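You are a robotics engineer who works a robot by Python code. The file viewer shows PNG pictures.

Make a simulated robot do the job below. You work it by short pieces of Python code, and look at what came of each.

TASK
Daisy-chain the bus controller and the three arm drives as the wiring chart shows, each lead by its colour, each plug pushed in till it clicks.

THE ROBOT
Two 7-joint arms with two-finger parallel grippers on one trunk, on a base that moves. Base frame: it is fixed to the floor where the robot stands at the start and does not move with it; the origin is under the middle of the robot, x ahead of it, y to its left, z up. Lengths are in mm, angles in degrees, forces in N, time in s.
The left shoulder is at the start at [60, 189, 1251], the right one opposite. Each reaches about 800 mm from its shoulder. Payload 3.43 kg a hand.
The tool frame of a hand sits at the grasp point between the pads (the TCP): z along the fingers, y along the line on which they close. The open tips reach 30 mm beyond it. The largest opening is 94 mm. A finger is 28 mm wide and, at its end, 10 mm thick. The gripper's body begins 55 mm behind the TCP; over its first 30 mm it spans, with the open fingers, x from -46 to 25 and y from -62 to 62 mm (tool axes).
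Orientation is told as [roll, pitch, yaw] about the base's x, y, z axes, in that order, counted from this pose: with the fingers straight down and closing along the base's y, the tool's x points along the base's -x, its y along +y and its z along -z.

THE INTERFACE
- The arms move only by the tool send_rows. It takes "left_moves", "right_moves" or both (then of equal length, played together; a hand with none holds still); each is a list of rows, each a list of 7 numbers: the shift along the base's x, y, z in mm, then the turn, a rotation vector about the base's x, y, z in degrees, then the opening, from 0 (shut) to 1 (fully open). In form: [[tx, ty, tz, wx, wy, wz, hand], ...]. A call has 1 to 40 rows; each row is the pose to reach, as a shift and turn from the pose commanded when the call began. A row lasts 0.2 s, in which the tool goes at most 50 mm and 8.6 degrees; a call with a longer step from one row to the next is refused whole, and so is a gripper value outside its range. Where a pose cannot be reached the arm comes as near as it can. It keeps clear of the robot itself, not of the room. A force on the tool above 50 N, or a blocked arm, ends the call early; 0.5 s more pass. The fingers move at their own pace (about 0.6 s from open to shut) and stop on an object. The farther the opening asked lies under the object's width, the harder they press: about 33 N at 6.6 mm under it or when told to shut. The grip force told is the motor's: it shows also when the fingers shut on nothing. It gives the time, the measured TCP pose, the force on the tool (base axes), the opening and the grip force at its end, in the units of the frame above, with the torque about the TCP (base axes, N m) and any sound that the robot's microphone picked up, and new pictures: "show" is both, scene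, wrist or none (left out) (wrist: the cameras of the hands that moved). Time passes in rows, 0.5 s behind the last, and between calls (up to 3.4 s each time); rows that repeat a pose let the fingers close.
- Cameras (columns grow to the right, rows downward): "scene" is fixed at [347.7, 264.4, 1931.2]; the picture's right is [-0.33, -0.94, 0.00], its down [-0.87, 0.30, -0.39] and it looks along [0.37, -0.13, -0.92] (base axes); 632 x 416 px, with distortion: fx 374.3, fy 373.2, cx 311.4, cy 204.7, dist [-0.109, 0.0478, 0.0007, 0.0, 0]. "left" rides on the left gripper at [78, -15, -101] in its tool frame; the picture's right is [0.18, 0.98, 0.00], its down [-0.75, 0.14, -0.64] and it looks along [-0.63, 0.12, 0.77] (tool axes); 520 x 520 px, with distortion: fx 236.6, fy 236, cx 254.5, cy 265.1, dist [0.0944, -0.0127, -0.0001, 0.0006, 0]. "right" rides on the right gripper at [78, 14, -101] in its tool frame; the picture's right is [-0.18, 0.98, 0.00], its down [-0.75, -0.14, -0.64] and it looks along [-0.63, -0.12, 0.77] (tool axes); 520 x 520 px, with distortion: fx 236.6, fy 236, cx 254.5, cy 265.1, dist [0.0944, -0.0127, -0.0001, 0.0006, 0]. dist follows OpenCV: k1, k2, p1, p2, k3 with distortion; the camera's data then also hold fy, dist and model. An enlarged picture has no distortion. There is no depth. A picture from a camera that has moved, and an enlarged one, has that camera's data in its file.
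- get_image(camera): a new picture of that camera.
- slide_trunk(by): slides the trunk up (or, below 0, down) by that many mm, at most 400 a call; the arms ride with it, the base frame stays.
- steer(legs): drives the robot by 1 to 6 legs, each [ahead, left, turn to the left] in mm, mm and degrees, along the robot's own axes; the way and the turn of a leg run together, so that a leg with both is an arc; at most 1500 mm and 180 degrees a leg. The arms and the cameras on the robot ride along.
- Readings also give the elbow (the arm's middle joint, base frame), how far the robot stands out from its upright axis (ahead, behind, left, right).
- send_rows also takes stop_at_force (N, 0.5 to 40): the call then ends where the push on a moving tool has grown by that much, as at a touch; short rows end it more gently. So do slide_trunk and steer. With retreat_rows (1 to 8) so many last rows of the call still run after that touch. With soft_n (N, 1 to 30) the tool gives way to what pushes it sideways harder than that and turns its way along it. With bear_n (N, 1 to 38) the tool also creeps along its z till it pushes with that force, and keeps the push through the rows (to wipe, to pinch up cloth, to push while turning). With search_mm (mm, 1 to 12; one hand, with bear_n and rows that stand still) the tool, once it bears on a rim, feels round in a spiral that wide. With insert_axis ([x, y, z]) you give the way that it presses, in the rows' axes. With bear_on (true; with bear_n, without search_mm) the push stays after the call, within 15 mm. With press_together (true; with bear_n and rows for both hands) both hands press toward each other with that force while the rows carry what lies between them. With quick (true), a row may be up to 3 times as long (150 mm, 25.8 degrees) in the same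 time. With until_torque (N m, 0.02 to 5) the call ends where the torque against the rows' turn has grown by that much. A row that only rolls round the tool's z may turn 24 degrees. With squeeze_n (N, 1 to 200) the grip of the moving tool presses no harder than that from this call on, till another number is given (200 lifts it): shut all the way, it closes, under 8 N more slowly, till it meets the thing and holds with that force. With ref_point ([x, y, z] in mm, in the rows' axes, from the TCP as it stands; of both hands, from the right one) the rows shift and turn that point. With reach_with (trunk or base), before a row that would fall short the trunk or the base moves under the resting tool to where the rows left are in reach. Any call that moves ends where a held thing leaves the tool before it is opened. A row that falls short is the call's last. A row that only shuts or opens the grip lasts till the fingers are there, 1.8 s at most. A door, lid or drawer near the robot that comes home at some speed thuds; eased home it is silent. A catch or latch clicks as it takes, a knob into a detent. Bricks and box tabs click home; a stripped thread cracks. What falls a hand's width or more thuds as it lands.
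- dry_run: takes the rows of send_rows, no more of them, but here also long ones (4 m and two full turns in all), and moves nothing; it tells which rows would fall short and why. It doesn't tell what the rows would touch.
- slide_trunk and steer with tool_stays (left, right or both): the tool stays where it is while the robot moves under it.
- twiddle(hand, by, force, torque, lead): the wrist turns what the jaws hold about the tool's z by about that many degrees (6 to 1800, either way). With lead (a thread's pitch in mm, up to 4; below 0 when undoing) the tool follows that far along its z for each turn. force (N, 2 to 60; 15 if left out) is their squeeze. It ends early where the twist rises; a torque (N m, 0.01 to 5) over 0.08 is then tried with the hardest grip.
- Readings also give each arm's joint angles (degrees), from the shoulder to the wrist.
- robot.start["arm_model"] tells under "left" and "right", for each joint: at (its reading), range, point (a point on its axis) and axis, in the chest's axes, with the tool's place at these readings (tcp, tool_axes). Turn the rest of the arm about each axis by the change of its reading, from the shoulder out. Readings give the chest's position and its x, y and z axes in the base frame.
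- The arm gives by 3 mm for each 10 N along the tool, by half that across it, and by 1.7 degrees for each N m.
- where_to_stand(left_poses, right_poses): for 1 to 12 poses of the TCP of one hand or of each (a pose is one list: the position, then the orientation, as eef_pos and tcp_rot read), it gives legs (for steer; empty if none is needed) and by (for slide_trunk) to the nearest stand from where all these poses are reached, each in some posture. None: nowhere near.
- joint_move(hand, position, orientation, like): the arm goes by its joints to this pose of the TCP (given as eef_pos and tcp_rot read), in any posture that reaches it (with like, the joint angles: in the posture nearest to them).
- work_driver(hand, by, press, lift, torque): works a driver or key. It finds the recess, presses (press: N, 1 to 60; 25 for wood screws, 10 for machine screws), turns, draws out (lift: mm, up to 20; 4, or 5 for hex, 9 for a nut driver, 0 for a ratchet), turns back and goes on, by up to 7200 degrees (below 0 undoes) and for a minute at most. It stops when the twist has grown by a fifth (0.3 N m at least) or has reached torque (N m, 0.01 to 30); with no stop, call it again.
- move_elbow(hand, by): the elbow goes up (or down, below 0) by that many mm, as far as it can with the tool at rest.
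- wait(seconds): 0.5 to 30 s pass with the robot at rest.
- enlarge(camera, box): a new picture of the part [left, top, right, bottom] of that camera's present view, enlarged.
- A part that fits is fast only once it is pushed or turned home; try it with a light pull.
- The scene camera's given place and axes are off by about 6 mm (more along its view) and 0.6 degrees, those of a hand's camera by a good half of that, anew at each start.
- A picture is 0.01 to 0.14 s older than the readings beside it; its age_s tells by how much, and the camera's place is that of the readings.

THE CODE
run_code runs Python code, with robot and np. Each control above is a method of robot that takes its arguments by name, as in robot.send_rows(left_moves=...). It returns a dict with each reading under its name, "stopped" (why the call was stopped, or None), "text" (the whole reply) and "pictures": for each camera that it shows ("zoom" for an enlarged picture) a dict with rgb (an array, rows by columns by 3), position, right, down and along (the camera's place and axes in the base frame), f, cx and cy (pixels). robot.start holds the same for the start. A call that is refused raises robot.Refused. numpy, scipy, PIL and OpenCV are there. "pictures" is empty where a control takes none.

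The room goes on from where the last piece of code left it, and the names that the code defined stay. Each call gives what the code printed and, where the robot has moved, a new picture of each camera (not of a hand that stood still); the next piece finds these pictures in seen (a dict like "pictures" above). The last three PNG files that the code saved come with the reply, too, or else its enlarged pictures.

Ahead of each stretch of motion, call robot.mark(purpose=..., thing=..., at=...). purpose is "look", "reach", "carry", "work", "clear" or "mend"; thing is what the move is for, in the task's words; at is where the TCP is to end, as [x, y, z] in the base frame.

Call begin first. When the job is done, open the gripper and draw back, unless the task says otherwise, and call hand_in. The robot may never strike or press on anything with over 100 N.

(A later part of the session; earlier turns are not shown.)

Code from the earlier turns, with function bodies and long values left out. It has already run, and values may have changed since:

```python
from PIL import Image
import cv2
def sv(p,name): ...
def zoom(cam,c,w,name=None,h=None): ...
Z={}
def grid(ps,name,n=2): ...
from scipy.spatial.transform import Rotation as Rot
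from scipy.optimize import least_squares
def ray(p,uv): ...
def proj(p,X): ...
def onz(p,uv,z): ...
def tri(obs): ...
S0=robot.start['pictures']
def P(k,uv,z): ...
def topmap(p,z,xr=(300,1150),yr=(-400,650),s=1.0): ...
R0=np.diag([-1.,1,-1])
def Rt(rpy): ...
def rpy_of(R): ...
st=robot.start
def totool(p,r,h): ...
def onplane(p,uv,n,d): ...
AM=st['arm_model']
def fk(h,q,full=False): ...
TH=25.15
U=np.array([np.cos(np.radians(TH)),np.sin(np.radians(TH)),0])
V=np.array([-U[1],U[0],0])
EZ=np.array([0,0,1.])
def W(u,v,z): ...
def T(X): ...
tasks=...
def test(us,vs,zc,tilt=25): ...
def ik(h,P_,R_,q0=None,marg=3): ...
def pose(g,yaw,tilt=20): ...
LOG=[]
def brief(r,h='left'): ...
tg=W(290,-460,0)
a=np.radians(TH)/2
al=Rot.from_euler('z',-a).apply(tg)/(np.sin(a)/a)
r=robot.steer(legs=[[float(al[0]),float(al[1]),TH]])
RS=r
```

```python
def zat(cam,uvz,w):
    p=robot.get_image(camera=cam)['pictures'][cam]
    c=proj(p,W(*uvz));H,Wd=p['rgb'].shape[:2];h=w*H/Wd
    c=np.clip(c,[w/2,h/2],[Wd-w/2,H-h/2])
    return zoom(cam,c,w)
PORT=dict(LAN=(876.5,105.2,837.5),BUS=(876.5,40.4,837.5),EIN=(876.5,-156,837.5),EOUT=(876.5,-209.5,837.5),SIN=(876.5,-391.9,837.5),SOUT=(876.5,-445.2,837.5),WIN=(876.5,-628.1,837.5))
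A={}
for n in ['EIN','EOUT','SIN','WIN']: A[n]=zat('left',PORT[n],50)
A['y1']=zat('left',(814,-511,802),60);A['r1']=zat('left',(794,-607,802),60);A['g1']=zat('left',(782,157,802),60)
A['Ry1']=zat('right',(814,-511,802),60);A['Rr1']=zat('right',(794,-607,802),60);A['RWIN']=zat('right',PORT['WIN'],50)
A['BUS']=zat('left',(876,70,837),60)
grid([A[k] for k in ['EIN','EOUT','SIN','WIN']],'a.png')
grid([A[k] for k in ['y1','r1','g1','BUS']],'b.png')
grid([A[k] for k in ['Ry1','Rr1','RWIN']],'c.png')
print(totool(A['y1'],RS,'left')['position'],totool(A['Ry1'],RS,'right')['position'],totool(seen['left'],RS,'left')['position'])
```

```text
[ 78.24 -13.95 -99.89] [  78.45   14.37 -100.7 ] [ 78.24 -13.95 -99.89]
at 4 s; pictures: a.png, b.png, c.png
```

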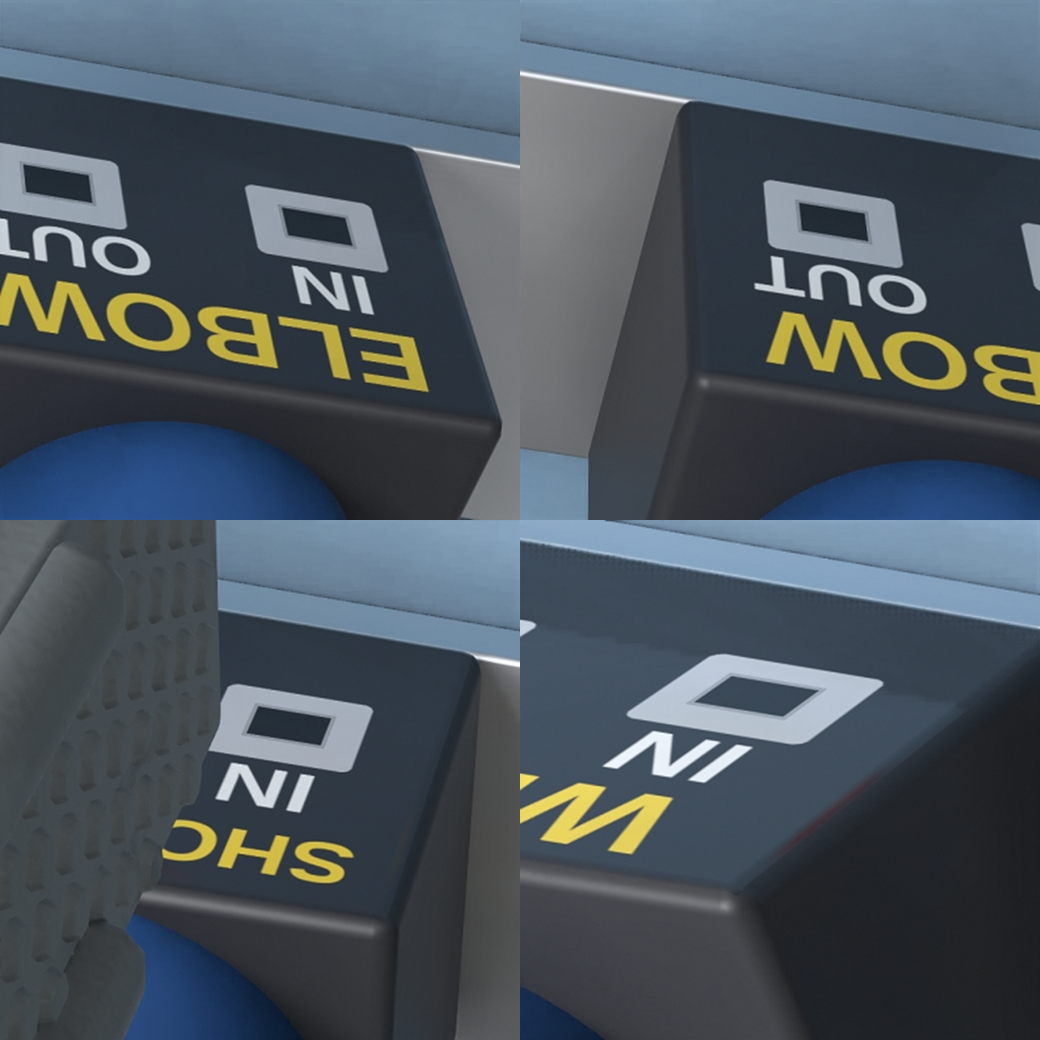

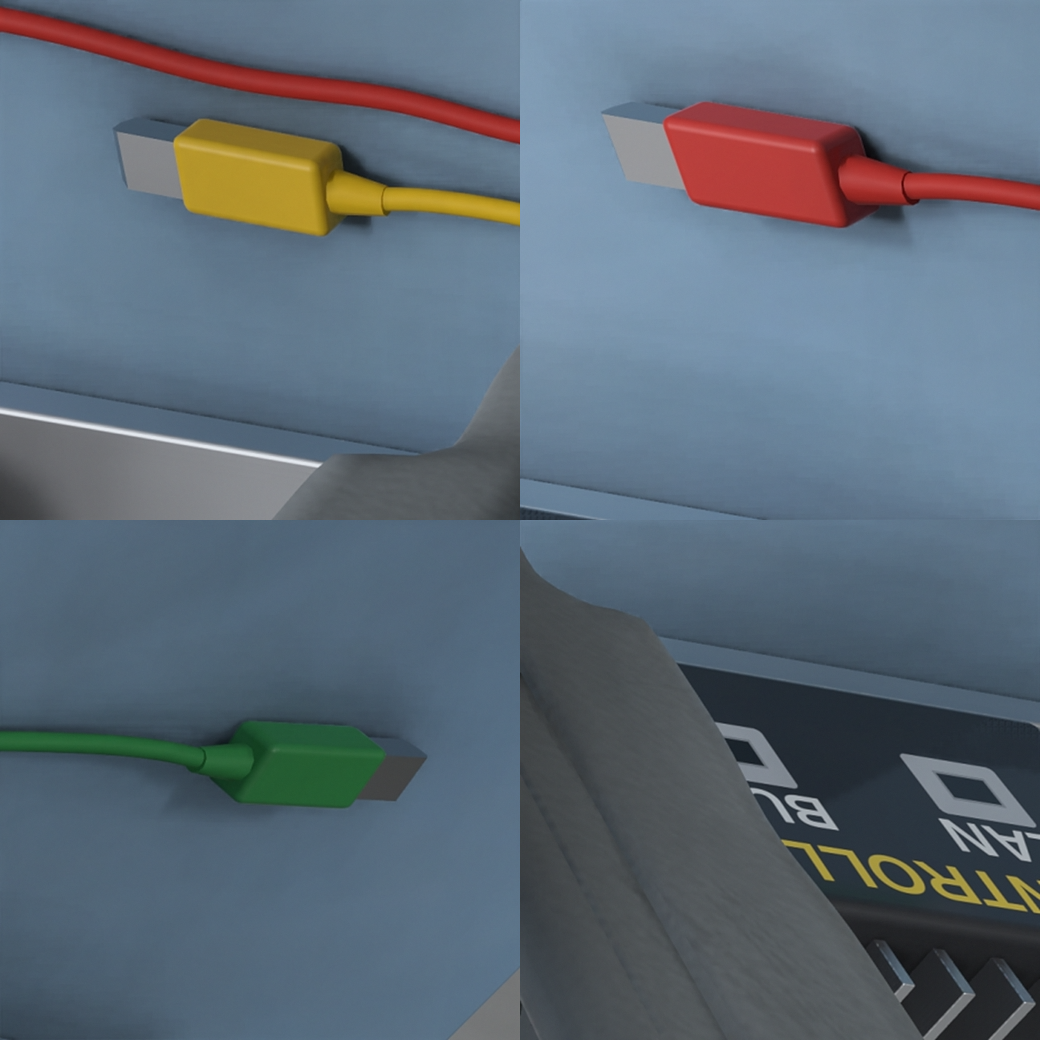

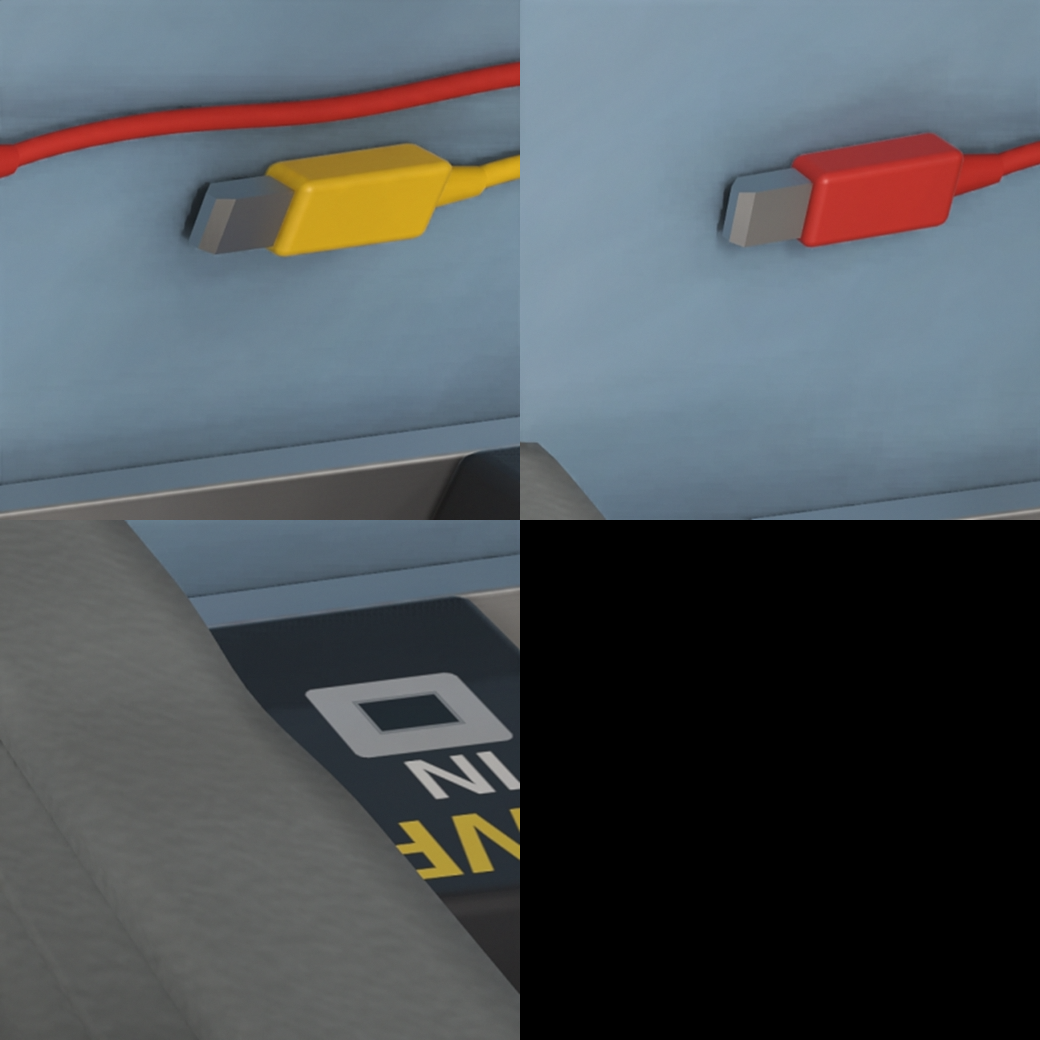

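```python
from scipy import ndimage as ndi
def rect_face(p,c,half=(22,18),s=10):
    vs=c[1]+half[0]-(np.arange(2*half[0]*s)+.5)/s;zs=c[2]+half[1]-(np.arange(2*half[1]*s)+.5)/s
    Zz,Vv=np.meshgrid(zs,vs,indexing='ij')
    X=c[0]*U+Vv.reshape(-1,1)*V+Zz.reshape(-1,1)*EZ
    uv=proj(p,X).reshape(Zz.shape+(2,)).astype(np.float32)
    return cv2.remap(p['rgb'],uv[...,0],uv[...,1],cv2.INTER_LINEAR),vs,zs
OBS=[]  # (feature, camera, view id, picture, uv)
def add(f,cam,view,p,uv): OBS.append((f,cam,view,{k:v for k,v in p.items() if k!='rgb'},np.array(uv,float)))
for k,n,uv in [('c','LAN',(290,266)),('c','BUS',(437,140)),('e','EIN',(935-632,289)),('e','EOUT',(1045-632,195)),('s','SIN',(301,694-415)),('s','SOUT',(399,611-415)),('w','WIN',(935-632,700-415))]: add(n,'scene','S',Z[k],uv)
for n,k,uv in [('EIN','EIN',(316.5,227.5)),('EOUT','EOUT',(313,223.5)),('SIN','SIN',(289,205.5)),('WIN','WIN',(235,177.5)),('LAN','BUS',(446,269))]: add(n,'left','L1',A[k],uv)
add('WIN','right','R1',A['RWIN'],(408,193))
for n,s_,l_,r_ in [('y1f',(252,208),(129,191),(218,254)),('y1n',(272,225),(118,132),(234,199)),('r1f',(444,95),(107,179),(226,247)),('r1n',(464,112),(82,113),(234,192))]:
    add(n,'scene','S',Z['yr1'],s_);add(n,'left','L1',A[n[:2]],l_);add(n,'right','R1',A['R'+n[:2]],r_)
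add('g1b','scene','S',Z['g1'],(373,143));add('g1b','left','L1',A['g1'],(199,240))
add('g2b','scene','S',Z['g2'],(374,133));add('g2b','left','L0',Z['lg'],(146,291))
add('y2b','scene','S',Z['yr2'],(149,312));add('y2b','left','L0',Z['ly'],(452,259))
add('r2b','scene','S',Z['yr2'],(395,194));add('r2b','left','L0',Z['ly'],(66,236));add('r2b','right','R0',Z['ry'],(316,239))
add('y1b','scene','S',Z['yr1'],(175,296));add('y1b','left','L1',A['y1'],(388,199));add('y1b','right','R1',A['Ry1'],(482,179))
add('r1b','scene','S',Z['yr1'],(373,185));add('r1b','left','L1',A['r1'],(391,187));add('r1b','right','R1',A['Rr1'],(479,168))
FING=[]
for k,h,sg,uvs in [('rf1','right',-1,[(333,85),(392,219)]),('rf2','right',1,[(130,62),(123,216)]),('lf1','left',-1,[(405,50),(409,209)]),('lf2','left',1,[(178,65),(112,204)])]:
    for sx,uv in zip((1,-1),uvs): FING.append((h,sx,sg,(uv[0]-Z[k]['cx'])/Z[k]['f'],(uv[1]-Z[k]['cy'])/Z[k]['f']))
def camR(p): 
    M=np.stack([p['right'],p['down'],p['along']],1);u_,s_,vt=np.linalg.svd(M);return u_@vt
MOUNT={}
for h,pos in(('left',[78.3,-14.5,-101]),('right',[78.2,14.5,-101])):
    Rm=Rot.from_matrix([camR(totool(S0[h],st,h)),camR(totool(seen[h],RS,h))]).mean().as_matrix();MOUNT[h]=(np.array(pos),Rm)
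PN=['LAN','BUS','EIN','EOUT','SIN','SOUT','WIN']
def BA(verbose=True):
    global CAL,FE,VIEWC
    fs=sorted({o[0] for o in OBS});vs=sorted({o[2] for o in OBS if o[1]!='scene'});cs=['scene','left','right']
    X0=[]
    for f in fs:
        ob=[(o[3],o[4]) for o in OBS if o[0]==f]
        X0.append(W(*PORT[f]) if f in PORT else tri(ob)[0])
    pre=[]
    for f,cam,view,p,uv in OBS:
        R=camR(p);o,d=ray(p,uv);pre.append((fs.index(f),cs.index(cam),vs.index(view) if cam!='scene' else -1,o,R,R.T@d))
    nf=len(fs);nv=len(vs)
    def unpack(x): return x[:18].reshape(3,6),x[18:18+6*nv].reshape(nv,6),x[18+6*nv:18+6*nv+3*nf].reshape(nf,3),x[-6:]
    def res(x):
        C,Vw,X,e=unpack(x);out=[]
        RC=Rot.from_rotvec(C[:,3:],degrees=True).as_matrix();RV=Rot.from_rotvec(Vw[:,3:],degrees=True).as_matrix()
        for fi,ci,vi,o,R,d in pre:
            o2=o+R@C[ci,:3];R2=R@RC[ci]
            if vi>=0: o2=o2+Vw[vi,:3];R2=RV[vi]@R2
            c=R2.T@(X[fi]-o2);n=np.linalg.norm(c)
            out+=list((c/n-d)*n/(0.6 if ci==0 else 0.1+n*0.0005))
        for h,sx,sg,a,b in FING:
            ci=cs.index(h);o,R=MOUNT[h];c=(R@RC[ci]).T@(np.array([sx*(13.5+e[0]),sg*(47+e[1]),30+e[2]])-o-R@C[ci,:3])
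            out+=[(c[0]-a*c[2])/.3,(c[1]-b*c[2])/.3]
        out+=list(C[0]/[5,5,8,.5,.5,.5])+list(C[1]/[2.5,2.5,4,.3,.3,.3])+list(C[2]/[2.5,2.5,4,.3,.3,.3])
        out+=list((Vw/[.7,.7,.7,.07,.07,.07]).ravel())+list(e[:3]/[.5,1,.7])
        for n in PN:
            t=T(X[fs.index(n)]);out+=[(t[0]-876.5-e[3]-e[4]*(t[1]+300)/1000)/.2,(t[2]-837.5-e[5])/.2]
        return np.array(out)
    x0=np.r_[np.zeros(18+6*nv),np.ravel(X0),np.zeros(6)]
    s=least_squares(res,x0,loss='soft_l1',f_scale=2)
    C,Vw,X,e=unpack(s.x);CAL=dict(zip(cs,C));FE=dict(zip(fs,T(X)));VIEWC=dict(zip(vs,Vw))
    sd=np.sqrt(np.diag(np.linalg.inv(s.jac.T@s.jac)))
    if verbose:
        print('cost',s.cost,len(s.fun));print(CAL,'sd left',sd[6:12]);print('e',e,sd[-6:])
        for f in fs: print(f,FE[f])
        print(VIEWC)
BA()
def cal(p,cam):
    q=dict(p);R=camR(p);C=CAL[cam];q['position']=p['position']+R@C[:3];R2=R@Rot.from_rotvec(C[3:],degrees=True).as_matrix()
    q['right'],q['down'],q['along']=R2.T;return q
c=cal(A['y1'],'left')
print('rail foot',T(onplane(c,(200,416),U,FE['SIN'][0])),'rail top',T(onplane(c,(200,445),U,FE['SIN'][0])))
im,vs,zs=rect_face(cal(A['EIN'],'left'),FE['EIN']);Image.fromarray(im).save('a.png')
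```

```text
cost 14.204247768320275 195
{'scene': array([ 1.56,  3.22,  9.45, -0.35,  0.1 ,  0.63]), 'left': array([-0.83, -0.15,  5.23, -0.1 ,  0.17, -0.  ]), 'right': array([-2.29,  1.4 , -2.8 ,  0.04,  0.08, -0.47])} sd left [0.36 0.7  1.99 0.2  0.11 0.11]
e [ -0.04   0.48  -0.06 -17.09  13.99  10.02] [0.21 0.64 0.68 1.46 2.47 2.28]
BUS [864.19  41.67 847.52]
EIN [ 861.52 -150.8   847.52]
EOUT [ 860.82 -202.9   847.55]
LAN [865.06 105.24 847.5 ]
SIN [ 858.25 -381.24  847.49]
SOUT [ 857.54 -432.5   847.51]
WIN [ 855.05 -611.77  847.54]
g1b [780.53 133.21 805.34]
g2b [543.58 103.07 801.67]
r1b [ 776.44 -570.97  804.54]
r1f [ 783.08 -620.19  808.29]
r1n [ 771.65 -620.63  807.62]
r2b [ 535.24 -572.38  806.83]
y1b [ 797.14 -477.6   804.8 ]
y1f [ 802.82 -527.03  808.49]
y1n [ 791.42 -527.21  807.58]
y2b [ 570.02 -468.25  808.07]
{'L0': array([-0.24, -0.13, -0.09, -0.  ,  0.02, -0.02]), 'L1': array([ 0.42,  0.24,  0.17,  0.03, -0.02,  0.01]), 'R0': array([ 0.07,  0.03,  0.09,  0.  , -0.01,  0.  ]), 'R1': array([-0.2 , -0.12, -0.09, -0.02,  0.02,  0.02])}
rail foot [ 858.25 -527.91  798.13] rail top [ 858.25 -522.83  809.97]
at 4 s; pictures: a.png
```

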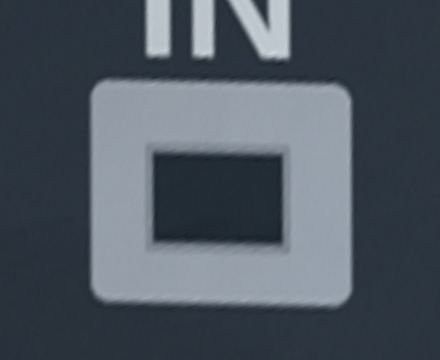

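```python
for n in PN: PORT[n]=FE[n].copy()
ZT=798.3
tasks=[('y1','left',(797,-500,802),-90),('EIN','left',(840,-151,847),0),('y2','left',(570,-490,802),-88),('SOUT','left',(840,-432,847),0),('r1','left',(777,-595,802),-90),('BUS','left',(845,42,847),0),('r2','left',(600,-490,802),-110),('SIN','left',(840,-381,847),0),('g1','left',(778,157,802),97),('WIN','left',(840,-612,847),0),('g2','left',(600,-60,802),105),('EOUT','left',(840,-203,847),0)]
for zc in (1100,1050,1010): test(294.5,-459.5,zc,20)
def rect_top(p,c,half=35,s=10):
    us=c[0]+half-(np.arange(2*half*s)+.5)/s;vs=c[1]+half-(np.arange(2*half*s)+.5)/s
    Uu,Vv=np.meshgrid(us,vs,indexing='ij')
    X=Uu.reshape(-1,1)*U+Vv.reshape(-1,1)*V+c[2]*EZ
    uv=proj(p,X).reshape(Uu.shape+(2,)).astype(np.float32)
    return cv2.remap(p['rgb'],uv[...,0],uv[...,1],cv2.INTER_LINEAR)
grid([rect_top(cal(A['y1'],'left'),(797,-502,ZT+2)),rect_top(cal(A['y1'],'left'),(797,-502,ZT+12))],'a.png')
p=zoom('scene',(370,165),110);p2=zoom('scene',(480,250),250);grid([p,p2],'b.png')
```

```text
stand 294.5 -459.5 1100
  y1 left [ -19.   54.   12.   80.   37.   33. -102.] 0.0
  EIN left [ 16.  41.  16.  93.  25.  13. -40.] 0.0
  y2 left [-33.  28.  31. 122. -51. -21.  -4.] 0.0
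  SOUT left [-22.  43.  14.  89. -27.  16.  46.] 0.0
  r1 left [-30.  58.  10.  74.  33.  32. -88.] 0.0
  BUS left [ 37.  58.   6.  68.  22.  34. -54.] 0.0
  r2 left [ -28.   33.   26.  113. -103.  -20.   22.] 0.0
  SIN left [-15.  41.  16.  93. -25.  12.  39.] 0.0
  g1 left [ 39.  75.  -0.  50. -24.  46.  74.] 0.0
  WIN left [-40.  62.   4.  63. -21.  38.  55.] 0.0
  g2 left [ 26.  32.  28. 115. -86.  20. 163.] 0.0
  EOUT left [  9.  39.  17.  95.  18.  10. -27.] 0.0
stand 294.5 -459.5 1050
  y1 left [-19.  48.  11.  82.  33.  37. -97.] 0.0
  EIN left [ 16.  35.  14.  94.  17.  19. -32.] 0.0
  y2 left [ -33.   19.   28.  127.  107.   17. -160.] 0.0
  SOUT left [-22.  37.  13.  91. -20.  22.  39.] 0.0
  r1 left [-30.  52.   9.  76.  30.  36. -83.] 0.0
  BUS left [ 37.  53.   5.  69.  19.  38. -51.] 0.0
  r2 left [ -28.   25.   24.  117.   60.   23. -140.] 0.0
  SIN left [-15.  34.  14.  95. -17.  18.  30.] 0.0
  g1 left [ 39.  69.  -0.  53. -23.  50.  72.] 0.0
  WIN left [-40.  57.   3.  64. -19.  42.  53.] 0.0
  g2 left [ 26.  23.  25. 119. -66.  22. 143.] 0.0
  EOUT left [  9.  33.  15.  97.  11.  16. -20.] 0.0
stand 294.5 -459.5 1010
  y1 left [-19.  43.  10.  83.  30.  41. -93.] 0.0
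  EIN left [ 16.  31.  12.  94.  13.  24. -28.] 0.0
  y2 left [ -33.   12.   25.  129.   80.   16. -133.] 0.0
  SOUT left [-22.  33.  11.  91. -16.  27.  35.] 0.0
  r1 left [-30.  48.   8.  77.  27.  40. -80.] 0.0
  BUS left [ 37.  50.   3.  69.  17.  43. -48.] 0.0
  r2 left [ -28.   18.   22.  118.   48.   27. -127.] 0.0
  SIN left [-15.  30.  12.  95. -13.  24.  26.] 0.0
  g1 left [ 39.  70. -12.  61. -22.  52.  70.] 1.1
  WIN left [-40.  54.   2.  64. -18.  47.  50.] 0.0
  g2 left [ 26.  17.  22. 121. -53.  25. 128.] 0.0
  EOUT left [  9.  29.  13.  97.   8.  22. -17.] 0.0
at 4 s; pictures: a.png, b.png
```

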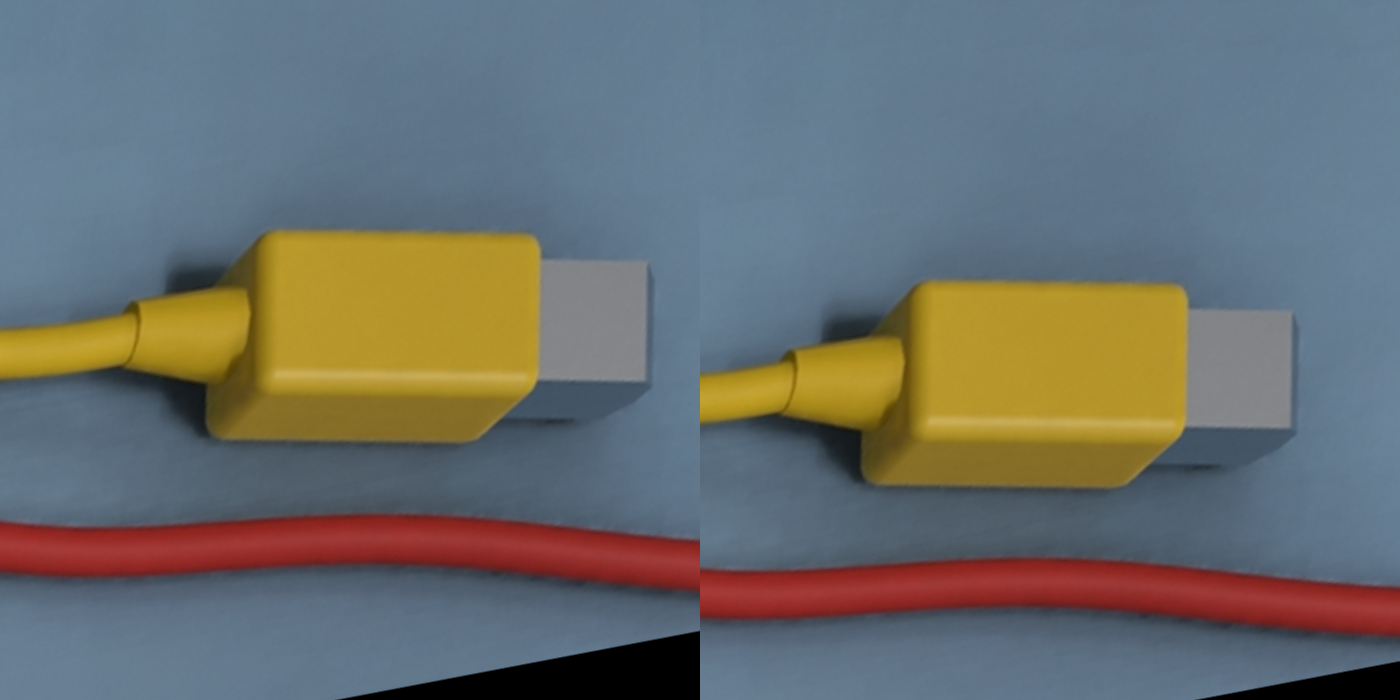

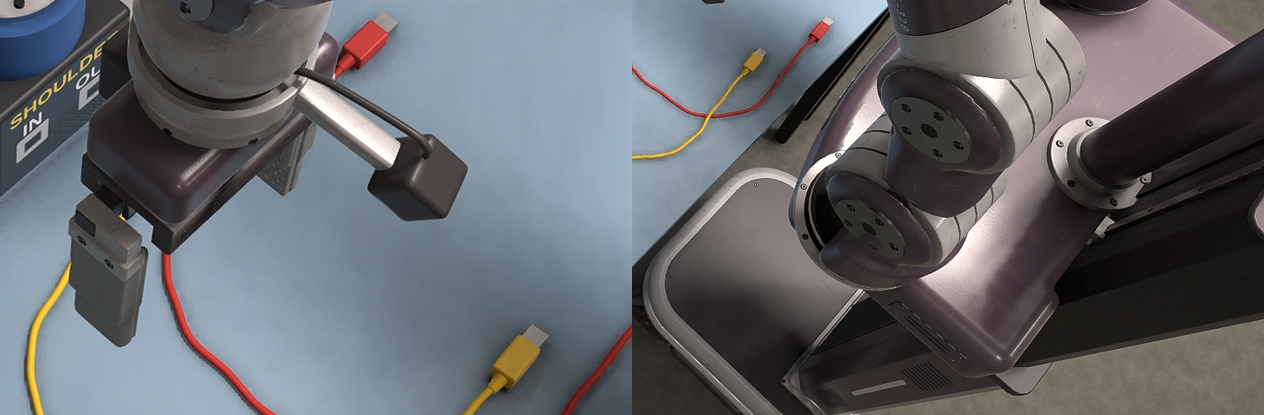

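```python
L1=robot.get_image(camera='left')['pictures']['left'];R1=robot.get_image(camera='right')['pictures']['right']
q=totool(cal(L1,'left'),RS,'left')
for uv in [(88,294),(430,332)]: print(onplane(q,uv,[0,0,1],-55),onplane(q,uv,[1,0,0],25))
for uv in [(28,370),(480,409)]: print(onplane(q,uv,[1,0,0],25))
X,e=tri([(cal(R1,'right'),(44,122)),(cal(S0['scene'],'scene'),(510,78))]);print(T(X),e)
print('table edge',T(onz(cal(S0['scene'],'scene'),(246,383),ZT)),T(onz(cal(S0['scene'],'scene'),(482,145),ZT)))
sc=cal(Z['s'],'scene')
print('shoulder top',T(onplane(sc,(247,252),U,858)),T(onplane(sc,(456,75),U,857.3)),'cyl',T(onplane(sc,(345,92),V,-407)))
q=totool(cal(p,'scene'),RS,'left')
for uv,z in [((160,254),-55),((81,176),-55),((172,228),-75),((130,345),30)]: print(uv,onplane(q,uv,[0,0,1],z))
```

```text
[ 24.88 -45.12 -55.  ] [ 25.   -45.05 -55.1 ]
[ 26.47  44.83 -55.  ] [ 25.    46.61 -53.76]
[ 25.   -45.24 -73.21]
[ 25.    45.54 -73.11]
[  584.04 -1157.7    823.44] [2.53, 2.53]
table edge [511.04 266.09 798.3 ] [ 493.77 -836.98  798.3 ]
shoulder top [ 858.   -351.64  901.18] [ 857.3  -458.91  899.32] cyl [ 864.79 -407.    935.43]
(160, 254) [ 18.21  51.02 -55.  ]
(81, 176) [-28.05  47.65 -55.  ]
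(172, 228) [ 19.94  48.34 -75.  ]
(130, 345) [13.04 54.98 30.  ]
at 4 s; pictures: none, as the robot has not moved
```

```python
from scipy.interpolate import PchipInterpolator
TILT=20.
CMD={}
def reset_cmd(r,h='left'):
    CMD['p']=np.array(r[h+'_eef_pos'],float);CMD['R']=Rt(r[h+'_tcp_rot'])
def path_rows(wps,vmax=42,wmax=8,nmin=2,ease=True):
    # wps: list of (p,R,open_mm) after the present commanded pose
    Ps=np.array([CMD['p']]+[w[0] for w in wps]);Rs=[CMD['R']]+[w[1] for w in wps];G=np.array([CMD['g']]+[w[2] for w in wps],float)
    E=np.degrees(np.unwrap(np.radians([rpy_of(R) for R in Rs]),axis=0))
    d=[max(np.linalg.norm(Ps[i+1]-Ps[i])/vmax,np.degrees(Rot.from_matrix(Rs[i+1]@Rs[i].T).magnitude())/wmax,1e-3) for i in range(len(wps))]
    s=np.r_[0,np.cumsum(d)];f=PchipInterpolator(s,np.c_[Ps,E,G])
    n=max(nmin,int(np.ceil(s[-1])))
    while True:
        v=np.minimum(1,np.minimum(np.arange(n)+.7,np.arange(n)[::-1]+.7)/2.5) if ease else np.ones(n)
        Y=f(np.cumsum(v)/v.sum()*s[-1]);PP=np.r_[[Ps[0]],Y[:,:3]];RR=[Rs[0]]+[Rt(e) for e in Y[:,3:6]]
        if np.linalg.norm(np.diff(PP,axis=0),axis=1).max()<=min(49,vmax*1.15) and max(np.degrees(Rot.from_matrix(RR[i+1]@RR[i].T).magnitude()) for i in range(n))<=8.5: break
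        n+=1
    return [[float(x) for x in np.r_[PP[i+1]-Ps[0],Rot.from_matrix(RR[i+1]@Rs[0].T).as_rotvec(degrees=True),np.clip(Y[i,6]/94,0,1)]] for i in range(n)]
def go(wps,hold=0,dry=False,vmax=42,wmax=8,nmin=2,ease=True,**kw):
    global RL
    rows=path_rows(wps,vmax,wmax,nmin,ease);rows+=[rows[-1]]*hold
    if dry: print(len(rows),robot.dry_run(left_moves=rows)['text']);return
    r=robot.send_rows(left_moves=rows,**kw);RL=r;LOG.append(r)
    CMD['p'],CMD['R'],CMD['g']=np.array(wps[-1][0],float),wps[-1][1],wps[-1][2]
    brief(r);print('  rows',len(rows),'meas-cmd',T(np.array(r['left_eef_pos'])-CMD['p']),T(Rot.from_matrix(Rt(r['left_tcp_rot'])@CMD['R'].T).as_rotvec(degrees=True)))
    extra(r)
    return r
def extra(r):
    for l in r['text'].split('\n'):
        if l.split(':')[0] not in robot.start: print('  >>',l)
def grasp_pose(u,v,yaw,clear=1.5,back=4.):
    R=Rt([0,-TILT,yaw+TH]);d=W(np.cos(np.radians(yaw)),np.sin(np.radians(yaw)),0)
    fc=W(u,v,ZT+clear+27*np.sin(np.radians(TILT)))-d*back
    return fc-R@np.array([-13.5,0,30]),R,d
gp,gR,gd=grasp_pose(796.7,-515.7,-90.7)
robot.mark(purpose='reach',thing='yellow lead, first plug',at=gp.tolist())
r=robot.slide_trunk(by=-205);brief(r);brief(r,'right');extra(r)
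reset_cmd(r);CMD['R']=Rt([0,0,25.15]);CMD['g']=94
B={}
for n in ['EIN','EOUT','SIN']: B[n]=zat('left',PORT[n],70)
B['y1']=zat('left',(797,-505,805),70)
B['full']=robot.get_image(camera='left')['pictures']['left']
pre=gp-gd*35+EZ*45-U*3
go([(pre,gR,22)],dry=True)
grid([B[k] for k in ['EIN','EOUT','SIN','y1']],'a.png')
```

```text
t 6.7 stopped None | uvz [ 668.27 -279.5   927.3 ] rot [0.1, 0.1, 25.1] F(uvz) [0.89 0.02 0.1 ] w 94.2 gf 0.1 q [-2.1, 9.4, 16.0, 118.3, 0.0, 36.4, 2.1] chest [ 293.59 -457.99 1044.6 ]
t 6.7 stopped None | uvz [ 639.21 -863.52  921.4 ] rot [0.0, -0.1, 25.2] F(uvz) [ 0.73 -0.56  0.4 ] w 93.9 gf 0.1 q [37.2, 17.2, 14.3, 109.2, 0.0, 39.3, -37.2] chest [ 293.59 -457.99 1044.6 ]
14 every row is in reach
at 7 s; pictures: scene, right, left, a.png
```

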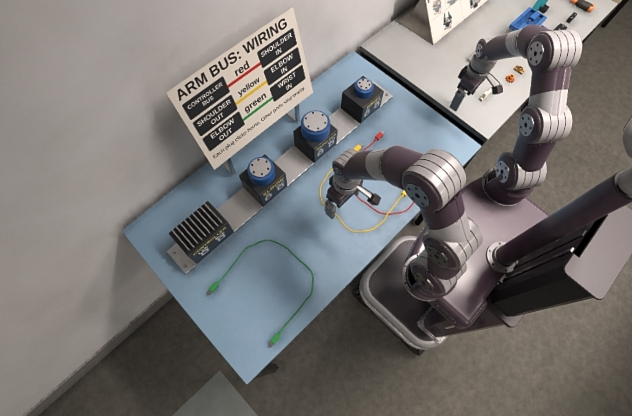

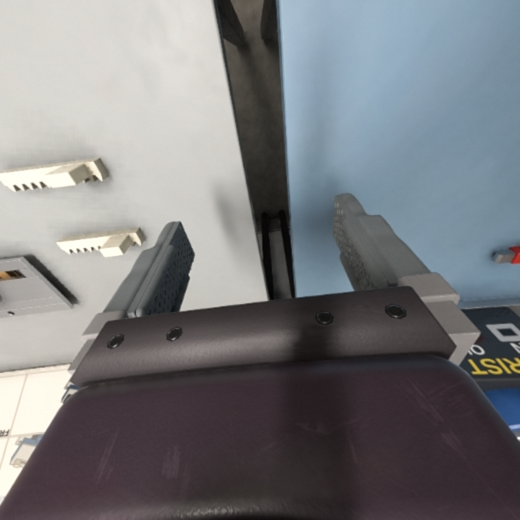

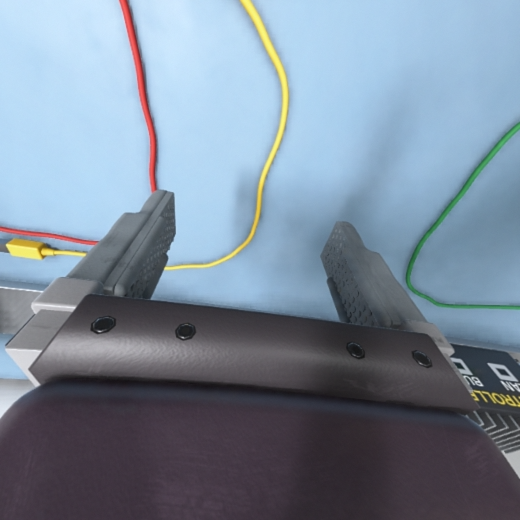

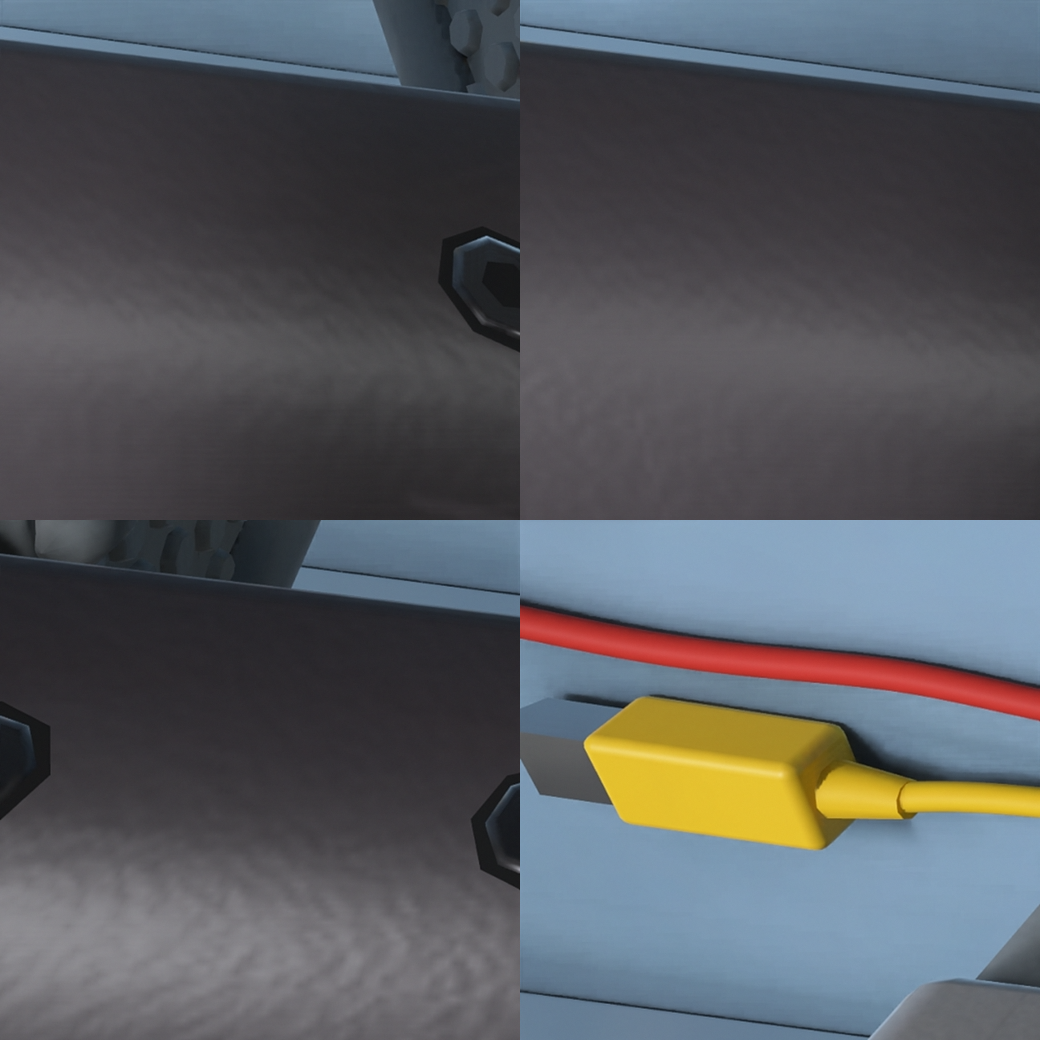

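```python
B['BUS']=zat('left',(865,75,847),100)
add('y1f','left','L2',B['y1'],(20,274))
r=go([(pre,gR,22)])
C={}
C['y1']=zat('left',(797,-505,805),110)
C['full']=robot.get_image(camera='left')['pictures']['left']
C['SOUT']=zat('left',PORT['SOUT'],90);C['WIN']=zat('left',PORT['WIN'],60);C['SIN']=zat('left',PORT['SIN'],90)
grid([C[k] for k in ['y1','SOUT','WIN','SIN']],'a.png')
grid([B['BUS'],zat('scene',(797,-480,860),90)],'b.png')
```

```text
t 10.8 stopped None | uvz [ 792.66 -454.57  878.  ] rot [-0.1, -19.8, -65.5] F(uvz) [ 0.41 -0.3  -0.5 ] w 21.0 gf 0.0 q [-14.7, 36.1, 16.9, 82.9, 29.1, 42.8, -97.3] chest [ 295.41 -457.41 1045.2 ]
  rows 14 meas-cmd [-1.8  -0.81  0.39] [0.2  0.09 0.02]
  >> left joints allow a turn about the tool's z of: [70.0, -270.0]
at 11 s; pictures: scene, left, a.png, b.png
```

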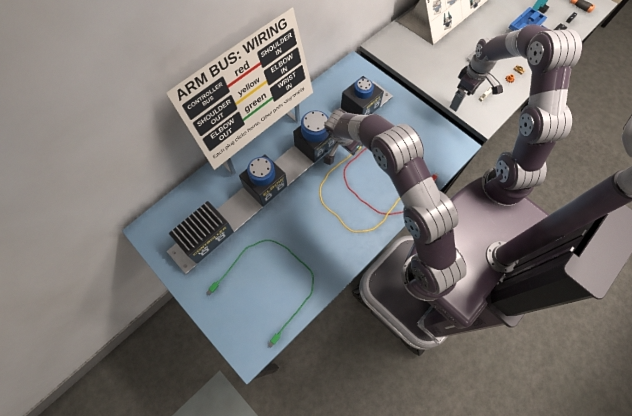

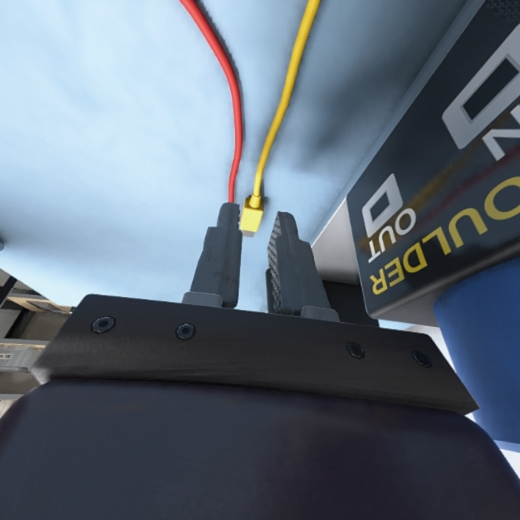

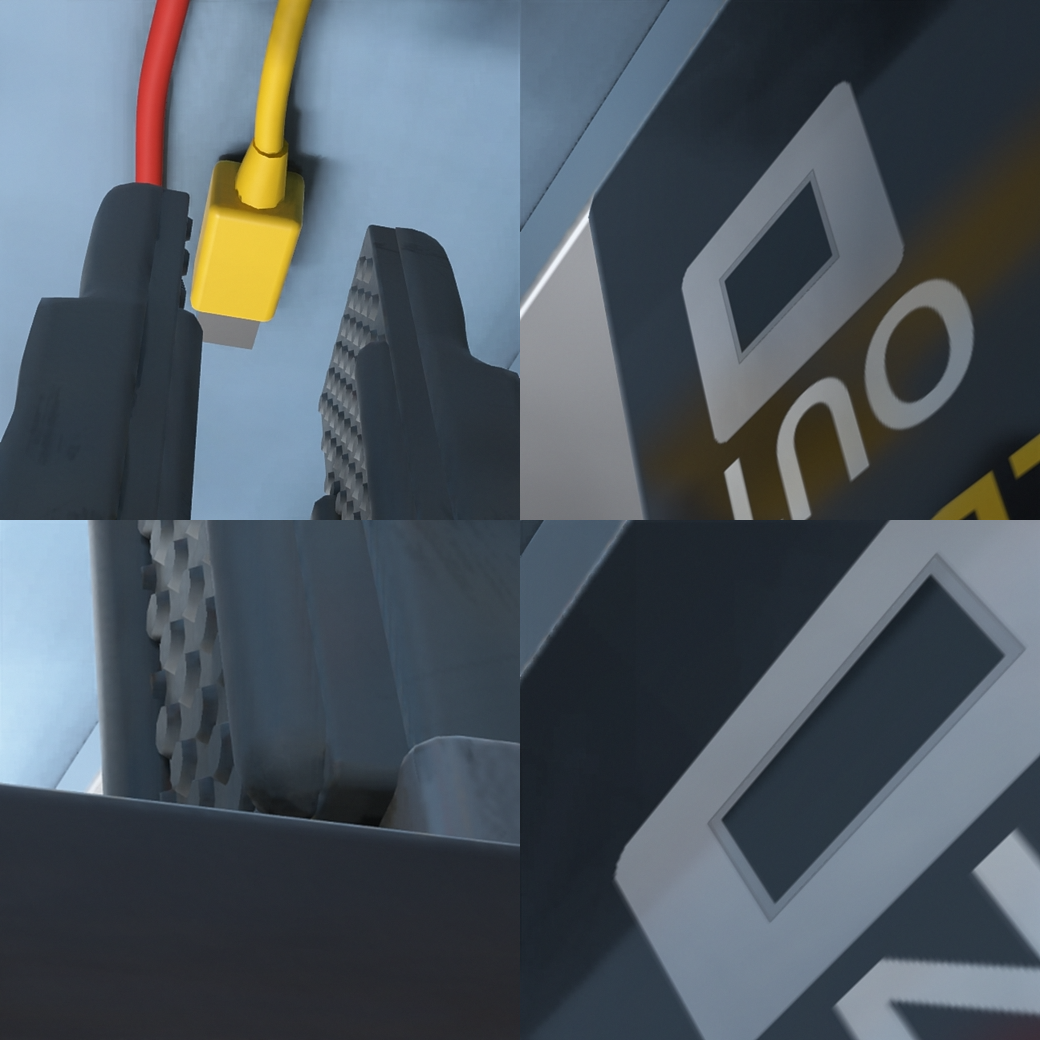

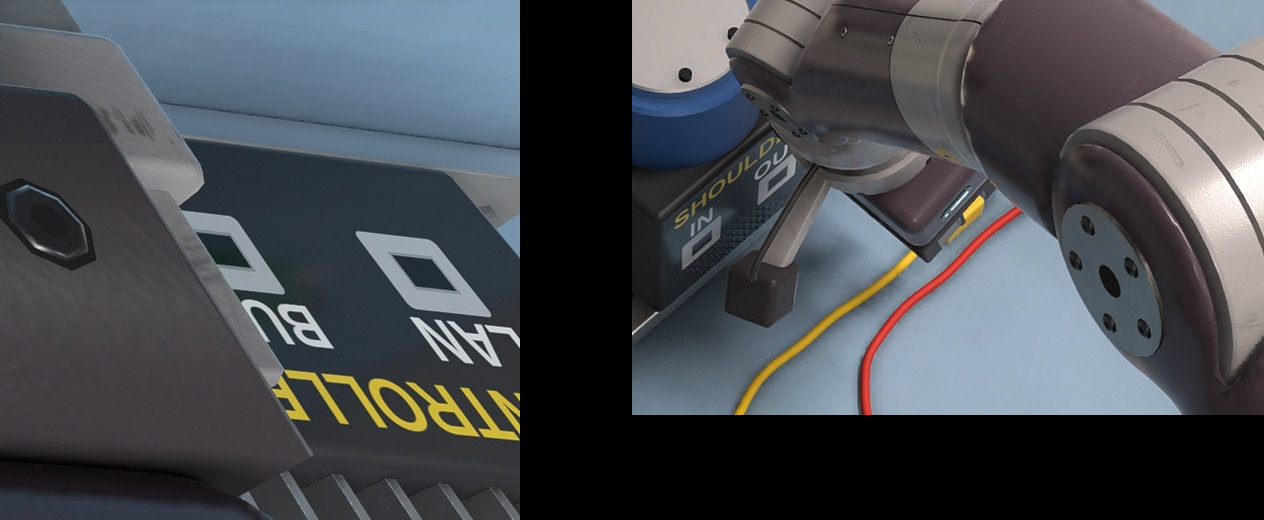

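```python
def diag(c,off=(0,0)):
    c=np.c_[np.array(c,float)-off,np.ones(4)];x=np.cross(np.cross(c[0],c[2]),np.cross(c[1],c[3]));return x[:2]/x[2]
add('SOUT','left','L3',C['SOUT'],diag([(813,169),(840,256),(739,366),(719,282)],(520,0)))
add('SIN','left','L3',C['SIN'],diag([(937,553),(1026,648),(772,921),(708,824)],(520,520)))
add('LAN','left','L2',B['BUS'],diag([(386,252),(436,256),(465,296),(412,291)]))
add('y1f','left','L3',C['y1'],(252,349))
BA()
def calv(p,view):
    q=cal(p,'left');c=VIEWC[view];q['position']=q['position']+c[:3];R=Rot.from_rotvec(c[3:],degrees=True).as_matrix()
    for k in('right','down','along'): q[k]=R@q[k]
    return q
c=calv(C['SOUT'],'L3')
print('foot',[T(onplane(c,uv,U,FE['SOUT'][0])) for uv in [(148,0),(2,199)]],'rail top',T(onplane(c,(2,314),U,FE['SOUT'][0])))
print([T(onplane(c,np.array(uv)-(520,0),U,FE['SOUT'][0])) for uv in [(813,169),(840,256),(739,366),(719,282)]])
c=calv(C['y1'],'L3')
grid([rect_top(c,(797,-490,ZT+2),40,8),rect_top(c,(797,-490,ZT+12),40,8)],'a.png')
q=totool(cal(C['y1'],'left'),RL,'left');print('cam in tool',totool(C['y1'],RL,'left')['position'])
print([onplane(q,uv,[0,0,1],30) for uv in [(188,193),(370,226),(322,397),(105,186)]])
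```

```text
cost 18.29575372174449 222
{'scene': array([ 3.77,  4.09,  9.37, -0.31,  0.07,  0.75]), 'left': array([-0.7 ,  0.05,  3.72, -0.09,  0.12,  0.07]), 'right': array([-2.56,  1.9 , -4.4 ,  0.14,  0.16, -0.46])} sd left [0.32 0.56 1.03 0.12 0.1  0.1 ]
e [  0.1    0.99   0.02 -19.48  15.89  12.36] [0.15 0.35 0.68 0.77 2.17 1.17]
BUS [862.44  40.48 849.86]
EIN [ 859.4  -151.6   849.86]
EOUT [ 858.6  -203.57  849.89]
LAN [863.42 103.85 849.83]
SIN [ 855.71 -381.28  849.84]
SOUT [ 854.88 -433.55  849.88]
WIN [ 852.08 -611.35  849.88]
g1b [779.2  132.02 807.67]
g2b [542.56 102.52 803.99]
r1b [ 773.73 -570.51  806.95]
r1f [ 780.33 -619.67  810.64]
r1n [ 768.94 -620.09  809.95]
r2b [ 532.94 -571.06  809.39]
y1b [ 794.39 -477.32  807.38]
y1f [ 799.91 -526.68  810.97]
y1n [ 788.69 -526.84  810.06]
y2b [ 567.95 -467.63  810.32]
{'L0': array([-0.11, -0.33, -0.06, -0.02,  0.01, -0.04]), 'L1': array([-0.11,  0.02,  0.36,  0.02,  0.01, -0.01]), 'L2': array([ 0.12,  0.33,  0.02,  0.03, -0.  ,  0.01]), 'L3': array([ 0.59,  0.21, -0.24, -0.  , -0.01,  0.02]), 'R0': array([ 0.18, -0.09,  0.18, -0.  , -0.03, -0.01]), 'R1': array([-0.63, -0.09, -0.16, -0.02,  0.05,  0.04])}
foot [array([ 854.88, -438.63,  804.58]), array([ 854.88, -473.77,  799.26])] rail top [ 854.88 -477.75  816.24]
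[array([ 854.88, -426.27,  844.63]), array([ 854.88, -426.17,  855.29]), array([ 854.88, -441.02,  855.21]), array([ 854.88, -441.03,  844.54])]
cam in tool [  78.28  -14.1  -101.7 ]
[array([ 13.16, -11.17,  30.  ]), array([12.97, 12.  , 30.  ]), array([-13.99,  11.91,  30.  ]), array([ 12.2 , -21.32,  30.  ])]
at 11 s; pictures: a.png
```

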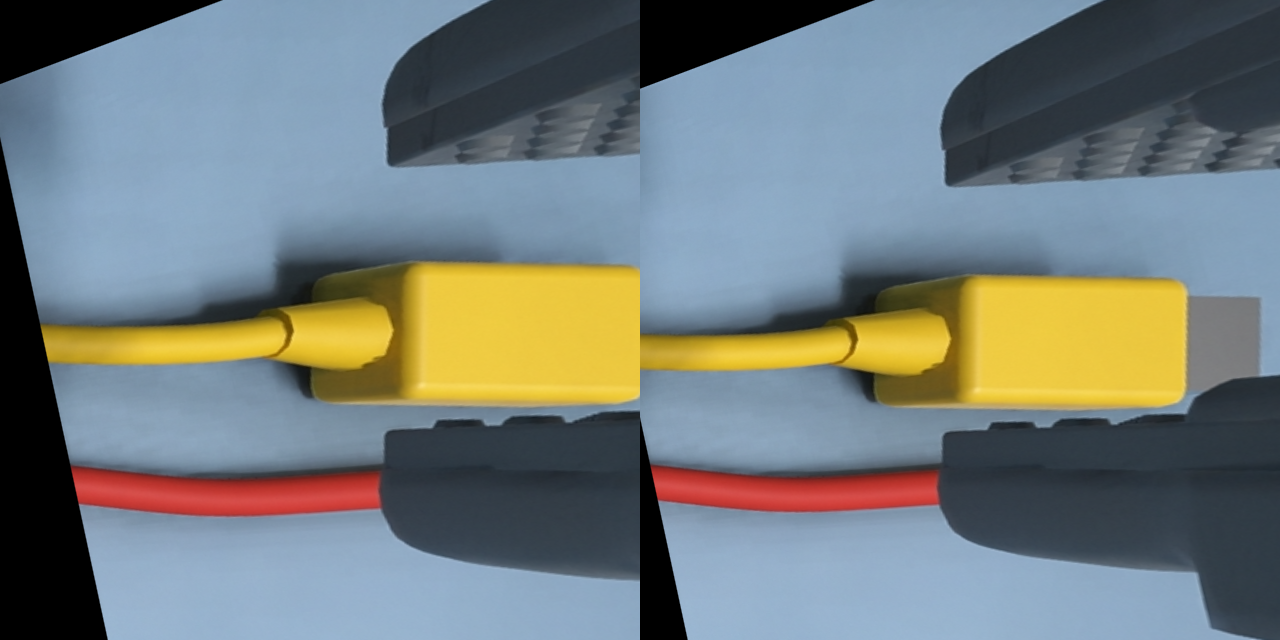

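```python
for n in PN: PORT[n]=FE[n].copy()
def cmask(rgb,col):
    hsv=cv2.cvtColor(rgb,cv2.COLOR_RGB2HSV).astype(int);h,s,v=hsv[...,0],hsv[...,1],hsv[...,2]
    if col=='y': m=(h>15)&(h<38)&(s>100)&(v>60)
    if col=='r': m=((h<9)|(h>170))&(s>90)&(v>50)
    if col=='g': m=(h>50)&(h<85)&(s>90)&(v>35)
    return ndi.binary_fill_holes(m)
def plugR(yaw,pitch=0,roll=0): return Rot.from_euler('xyz',[roll,pitch,yaw+TH],degrees=True).as_matrix()
def sdf_box(X,dims):
    L,Wd,H,rr=dims;q=np.abs(X-[-L/2,0,0])-(np.array([L,Wd,H])/2-rr)
    return np.linalg.norm(np.maximum(q,0),axis=-1)+np.minimum(q.max(-1),0)-rr
def contour_rays(p,col,step=4):
    m=cmask(p['rgb'],col);m2=cv2.resize(m.astype(np.float32),None,fx=3,fy=3,interpolation=cv2.INTER_LINEAR)>.4
    cs,_=cv2.findContours(m2.astype(np.uint8),cv2.RETR_EXTERNAL,cv2.CHAIN_APPROX_NONE)
    uv=(np.concatenate([c[:,0] for c in cs if len(c)>100])[::step*3]-1)/3
    H,Wd=m.shape;uv=uv[(uv[:,0]>2)&(uv[:,1]>2)&(uv[:,0]<Wd-3)&(uv[:,1]<H-3)]
    return uv,np.array([ray(p,x)[1] for x in uv])
def raydist(o,D,O,R,dims):
    o=R.T@(o-O);D=D@R;t0=D@(np.array([-dims[0]/2,0,0])-o);lo=t0-25;hi=t0+25
    for _ in range(28):
        a=lo+(hi-lo)*.382;b=lo+(hi-lo)*.618
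        k=sdf_box(o+D*a[:,None],dims)<sdf_box(o+D*b[:,None],dims);hi=np.where(k,b,hi);lo=np.where(k,lo,a)
    return sdf_box(o+D*lo[:,None],dims)
def draw_plug(p,O,R,dims,im=None):
    im=p['rgb'].copy() if im is None else im
    for (x0,x1,w,h) in [(-dims[0],0,dims[1],dims[2]),(0,MET[0],MET[1],MET[2])]:
        c=np.array([[x,y*w/2,z*h/2] for x in(x0,x1) for y in(-1,1) for z in(-1,1)]);uv=proj(p,O+c@R.T)
        for i in range(8):
            for b in(1,2,4):
                if not i&b: cv2.line(im,tuple(int(t) for t in uv[i]*16),tuple(int(t) for t in uv[i|b]*16),(255,0,255),1,cv2.LINE_AA,4)
    return im
MET=[11.5,12,8]
views=[calv(C['y1'],'L3'),calv(B['y1'],'L2'),calv(A['y1'],'L1'),cal(A['Ry1'],'right'),cal(Z['yr1'],'scene')]
CR=[contour_rays(p,'y') for p in views]
x=np.r_[794.3,-515.5,806.5,-90.5,0,0,28,16,12,1.5,np.zeros(12)]
def resf(x,sel=None):
    out=[]
    for i,(p,(uv,D)) in enumerate(zip(views,CR)):
        d=np.zeros(3) if i==0 else x[7+3*i:10+3*i]
        out.append(raydist(p['position']+d,D if sel is None else D[sel[i]],W(*x[:3]),plugR(*x[3:6]),x[6:10]))
    return out
for th in (1.5,.6,.3):
    sel=[np.abs(d)<th for d in resf(x)]
    s=least_squares(lambda x:np.r_[np.concatenate(resf(x,sel)),x[10:]*.1],x,loss='cauchy',f_scale=th/3,diff_step=None,max_nfev=30);x=s.x;print(x,[int(k.sum()) for k in sel],s.fun.std())
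grid([draw_plug(dict(p,position=p['position']+(0 if i==0 else x[7+3*i:10+3*i])),W(*x[:3]),plugR(*x[3:6]),x[6:10]) for i,p in enumerate(views[:4])],'a.png')
im,vs,zs=rect_face(calv(C['SOUT'],'L3'),(FE['SOUT'][0],-450,830),(35,35));Image.fromarray(im).save('b.png')
```

```text
[ 794.14 -516.48  806.24  -90.95   -0.07   -0.66   27.94   15.64   13.17    2.01   -0.87   -0.23    0.14   -0.07   -0.66   -0.14   -1.05   -0.16
   -1.49    0.16   -1.07   -0.64] [113, 180, 120, 72, 54] 0.32934282612350946
[ 794.16 -516.84  805.98  -91.02   -0.18   -0.25   27.89   15.71   13.16    2.02   -1.42   -0.23    0.43   -0.33   -0.79    0.25   -0.99   -0.37
   -1.73    0.     -1.17   -0.31] [107, 172, 117, 107, 52] 0.10687559721553123
[ 794.16 -516.86  805.97  -91.04   -0.22   -0.16   27.88   15.73   13.13    2.02   -1.52   -0.21    0.5    -0.38   -0.78    0.32   -0.98   -0.28
   -1.83    0.02   -1.21   -0.33] [104, 169, 115, 103, 50] 0.06747399626383838
at 11 s; pictures: a.png, b.png
```

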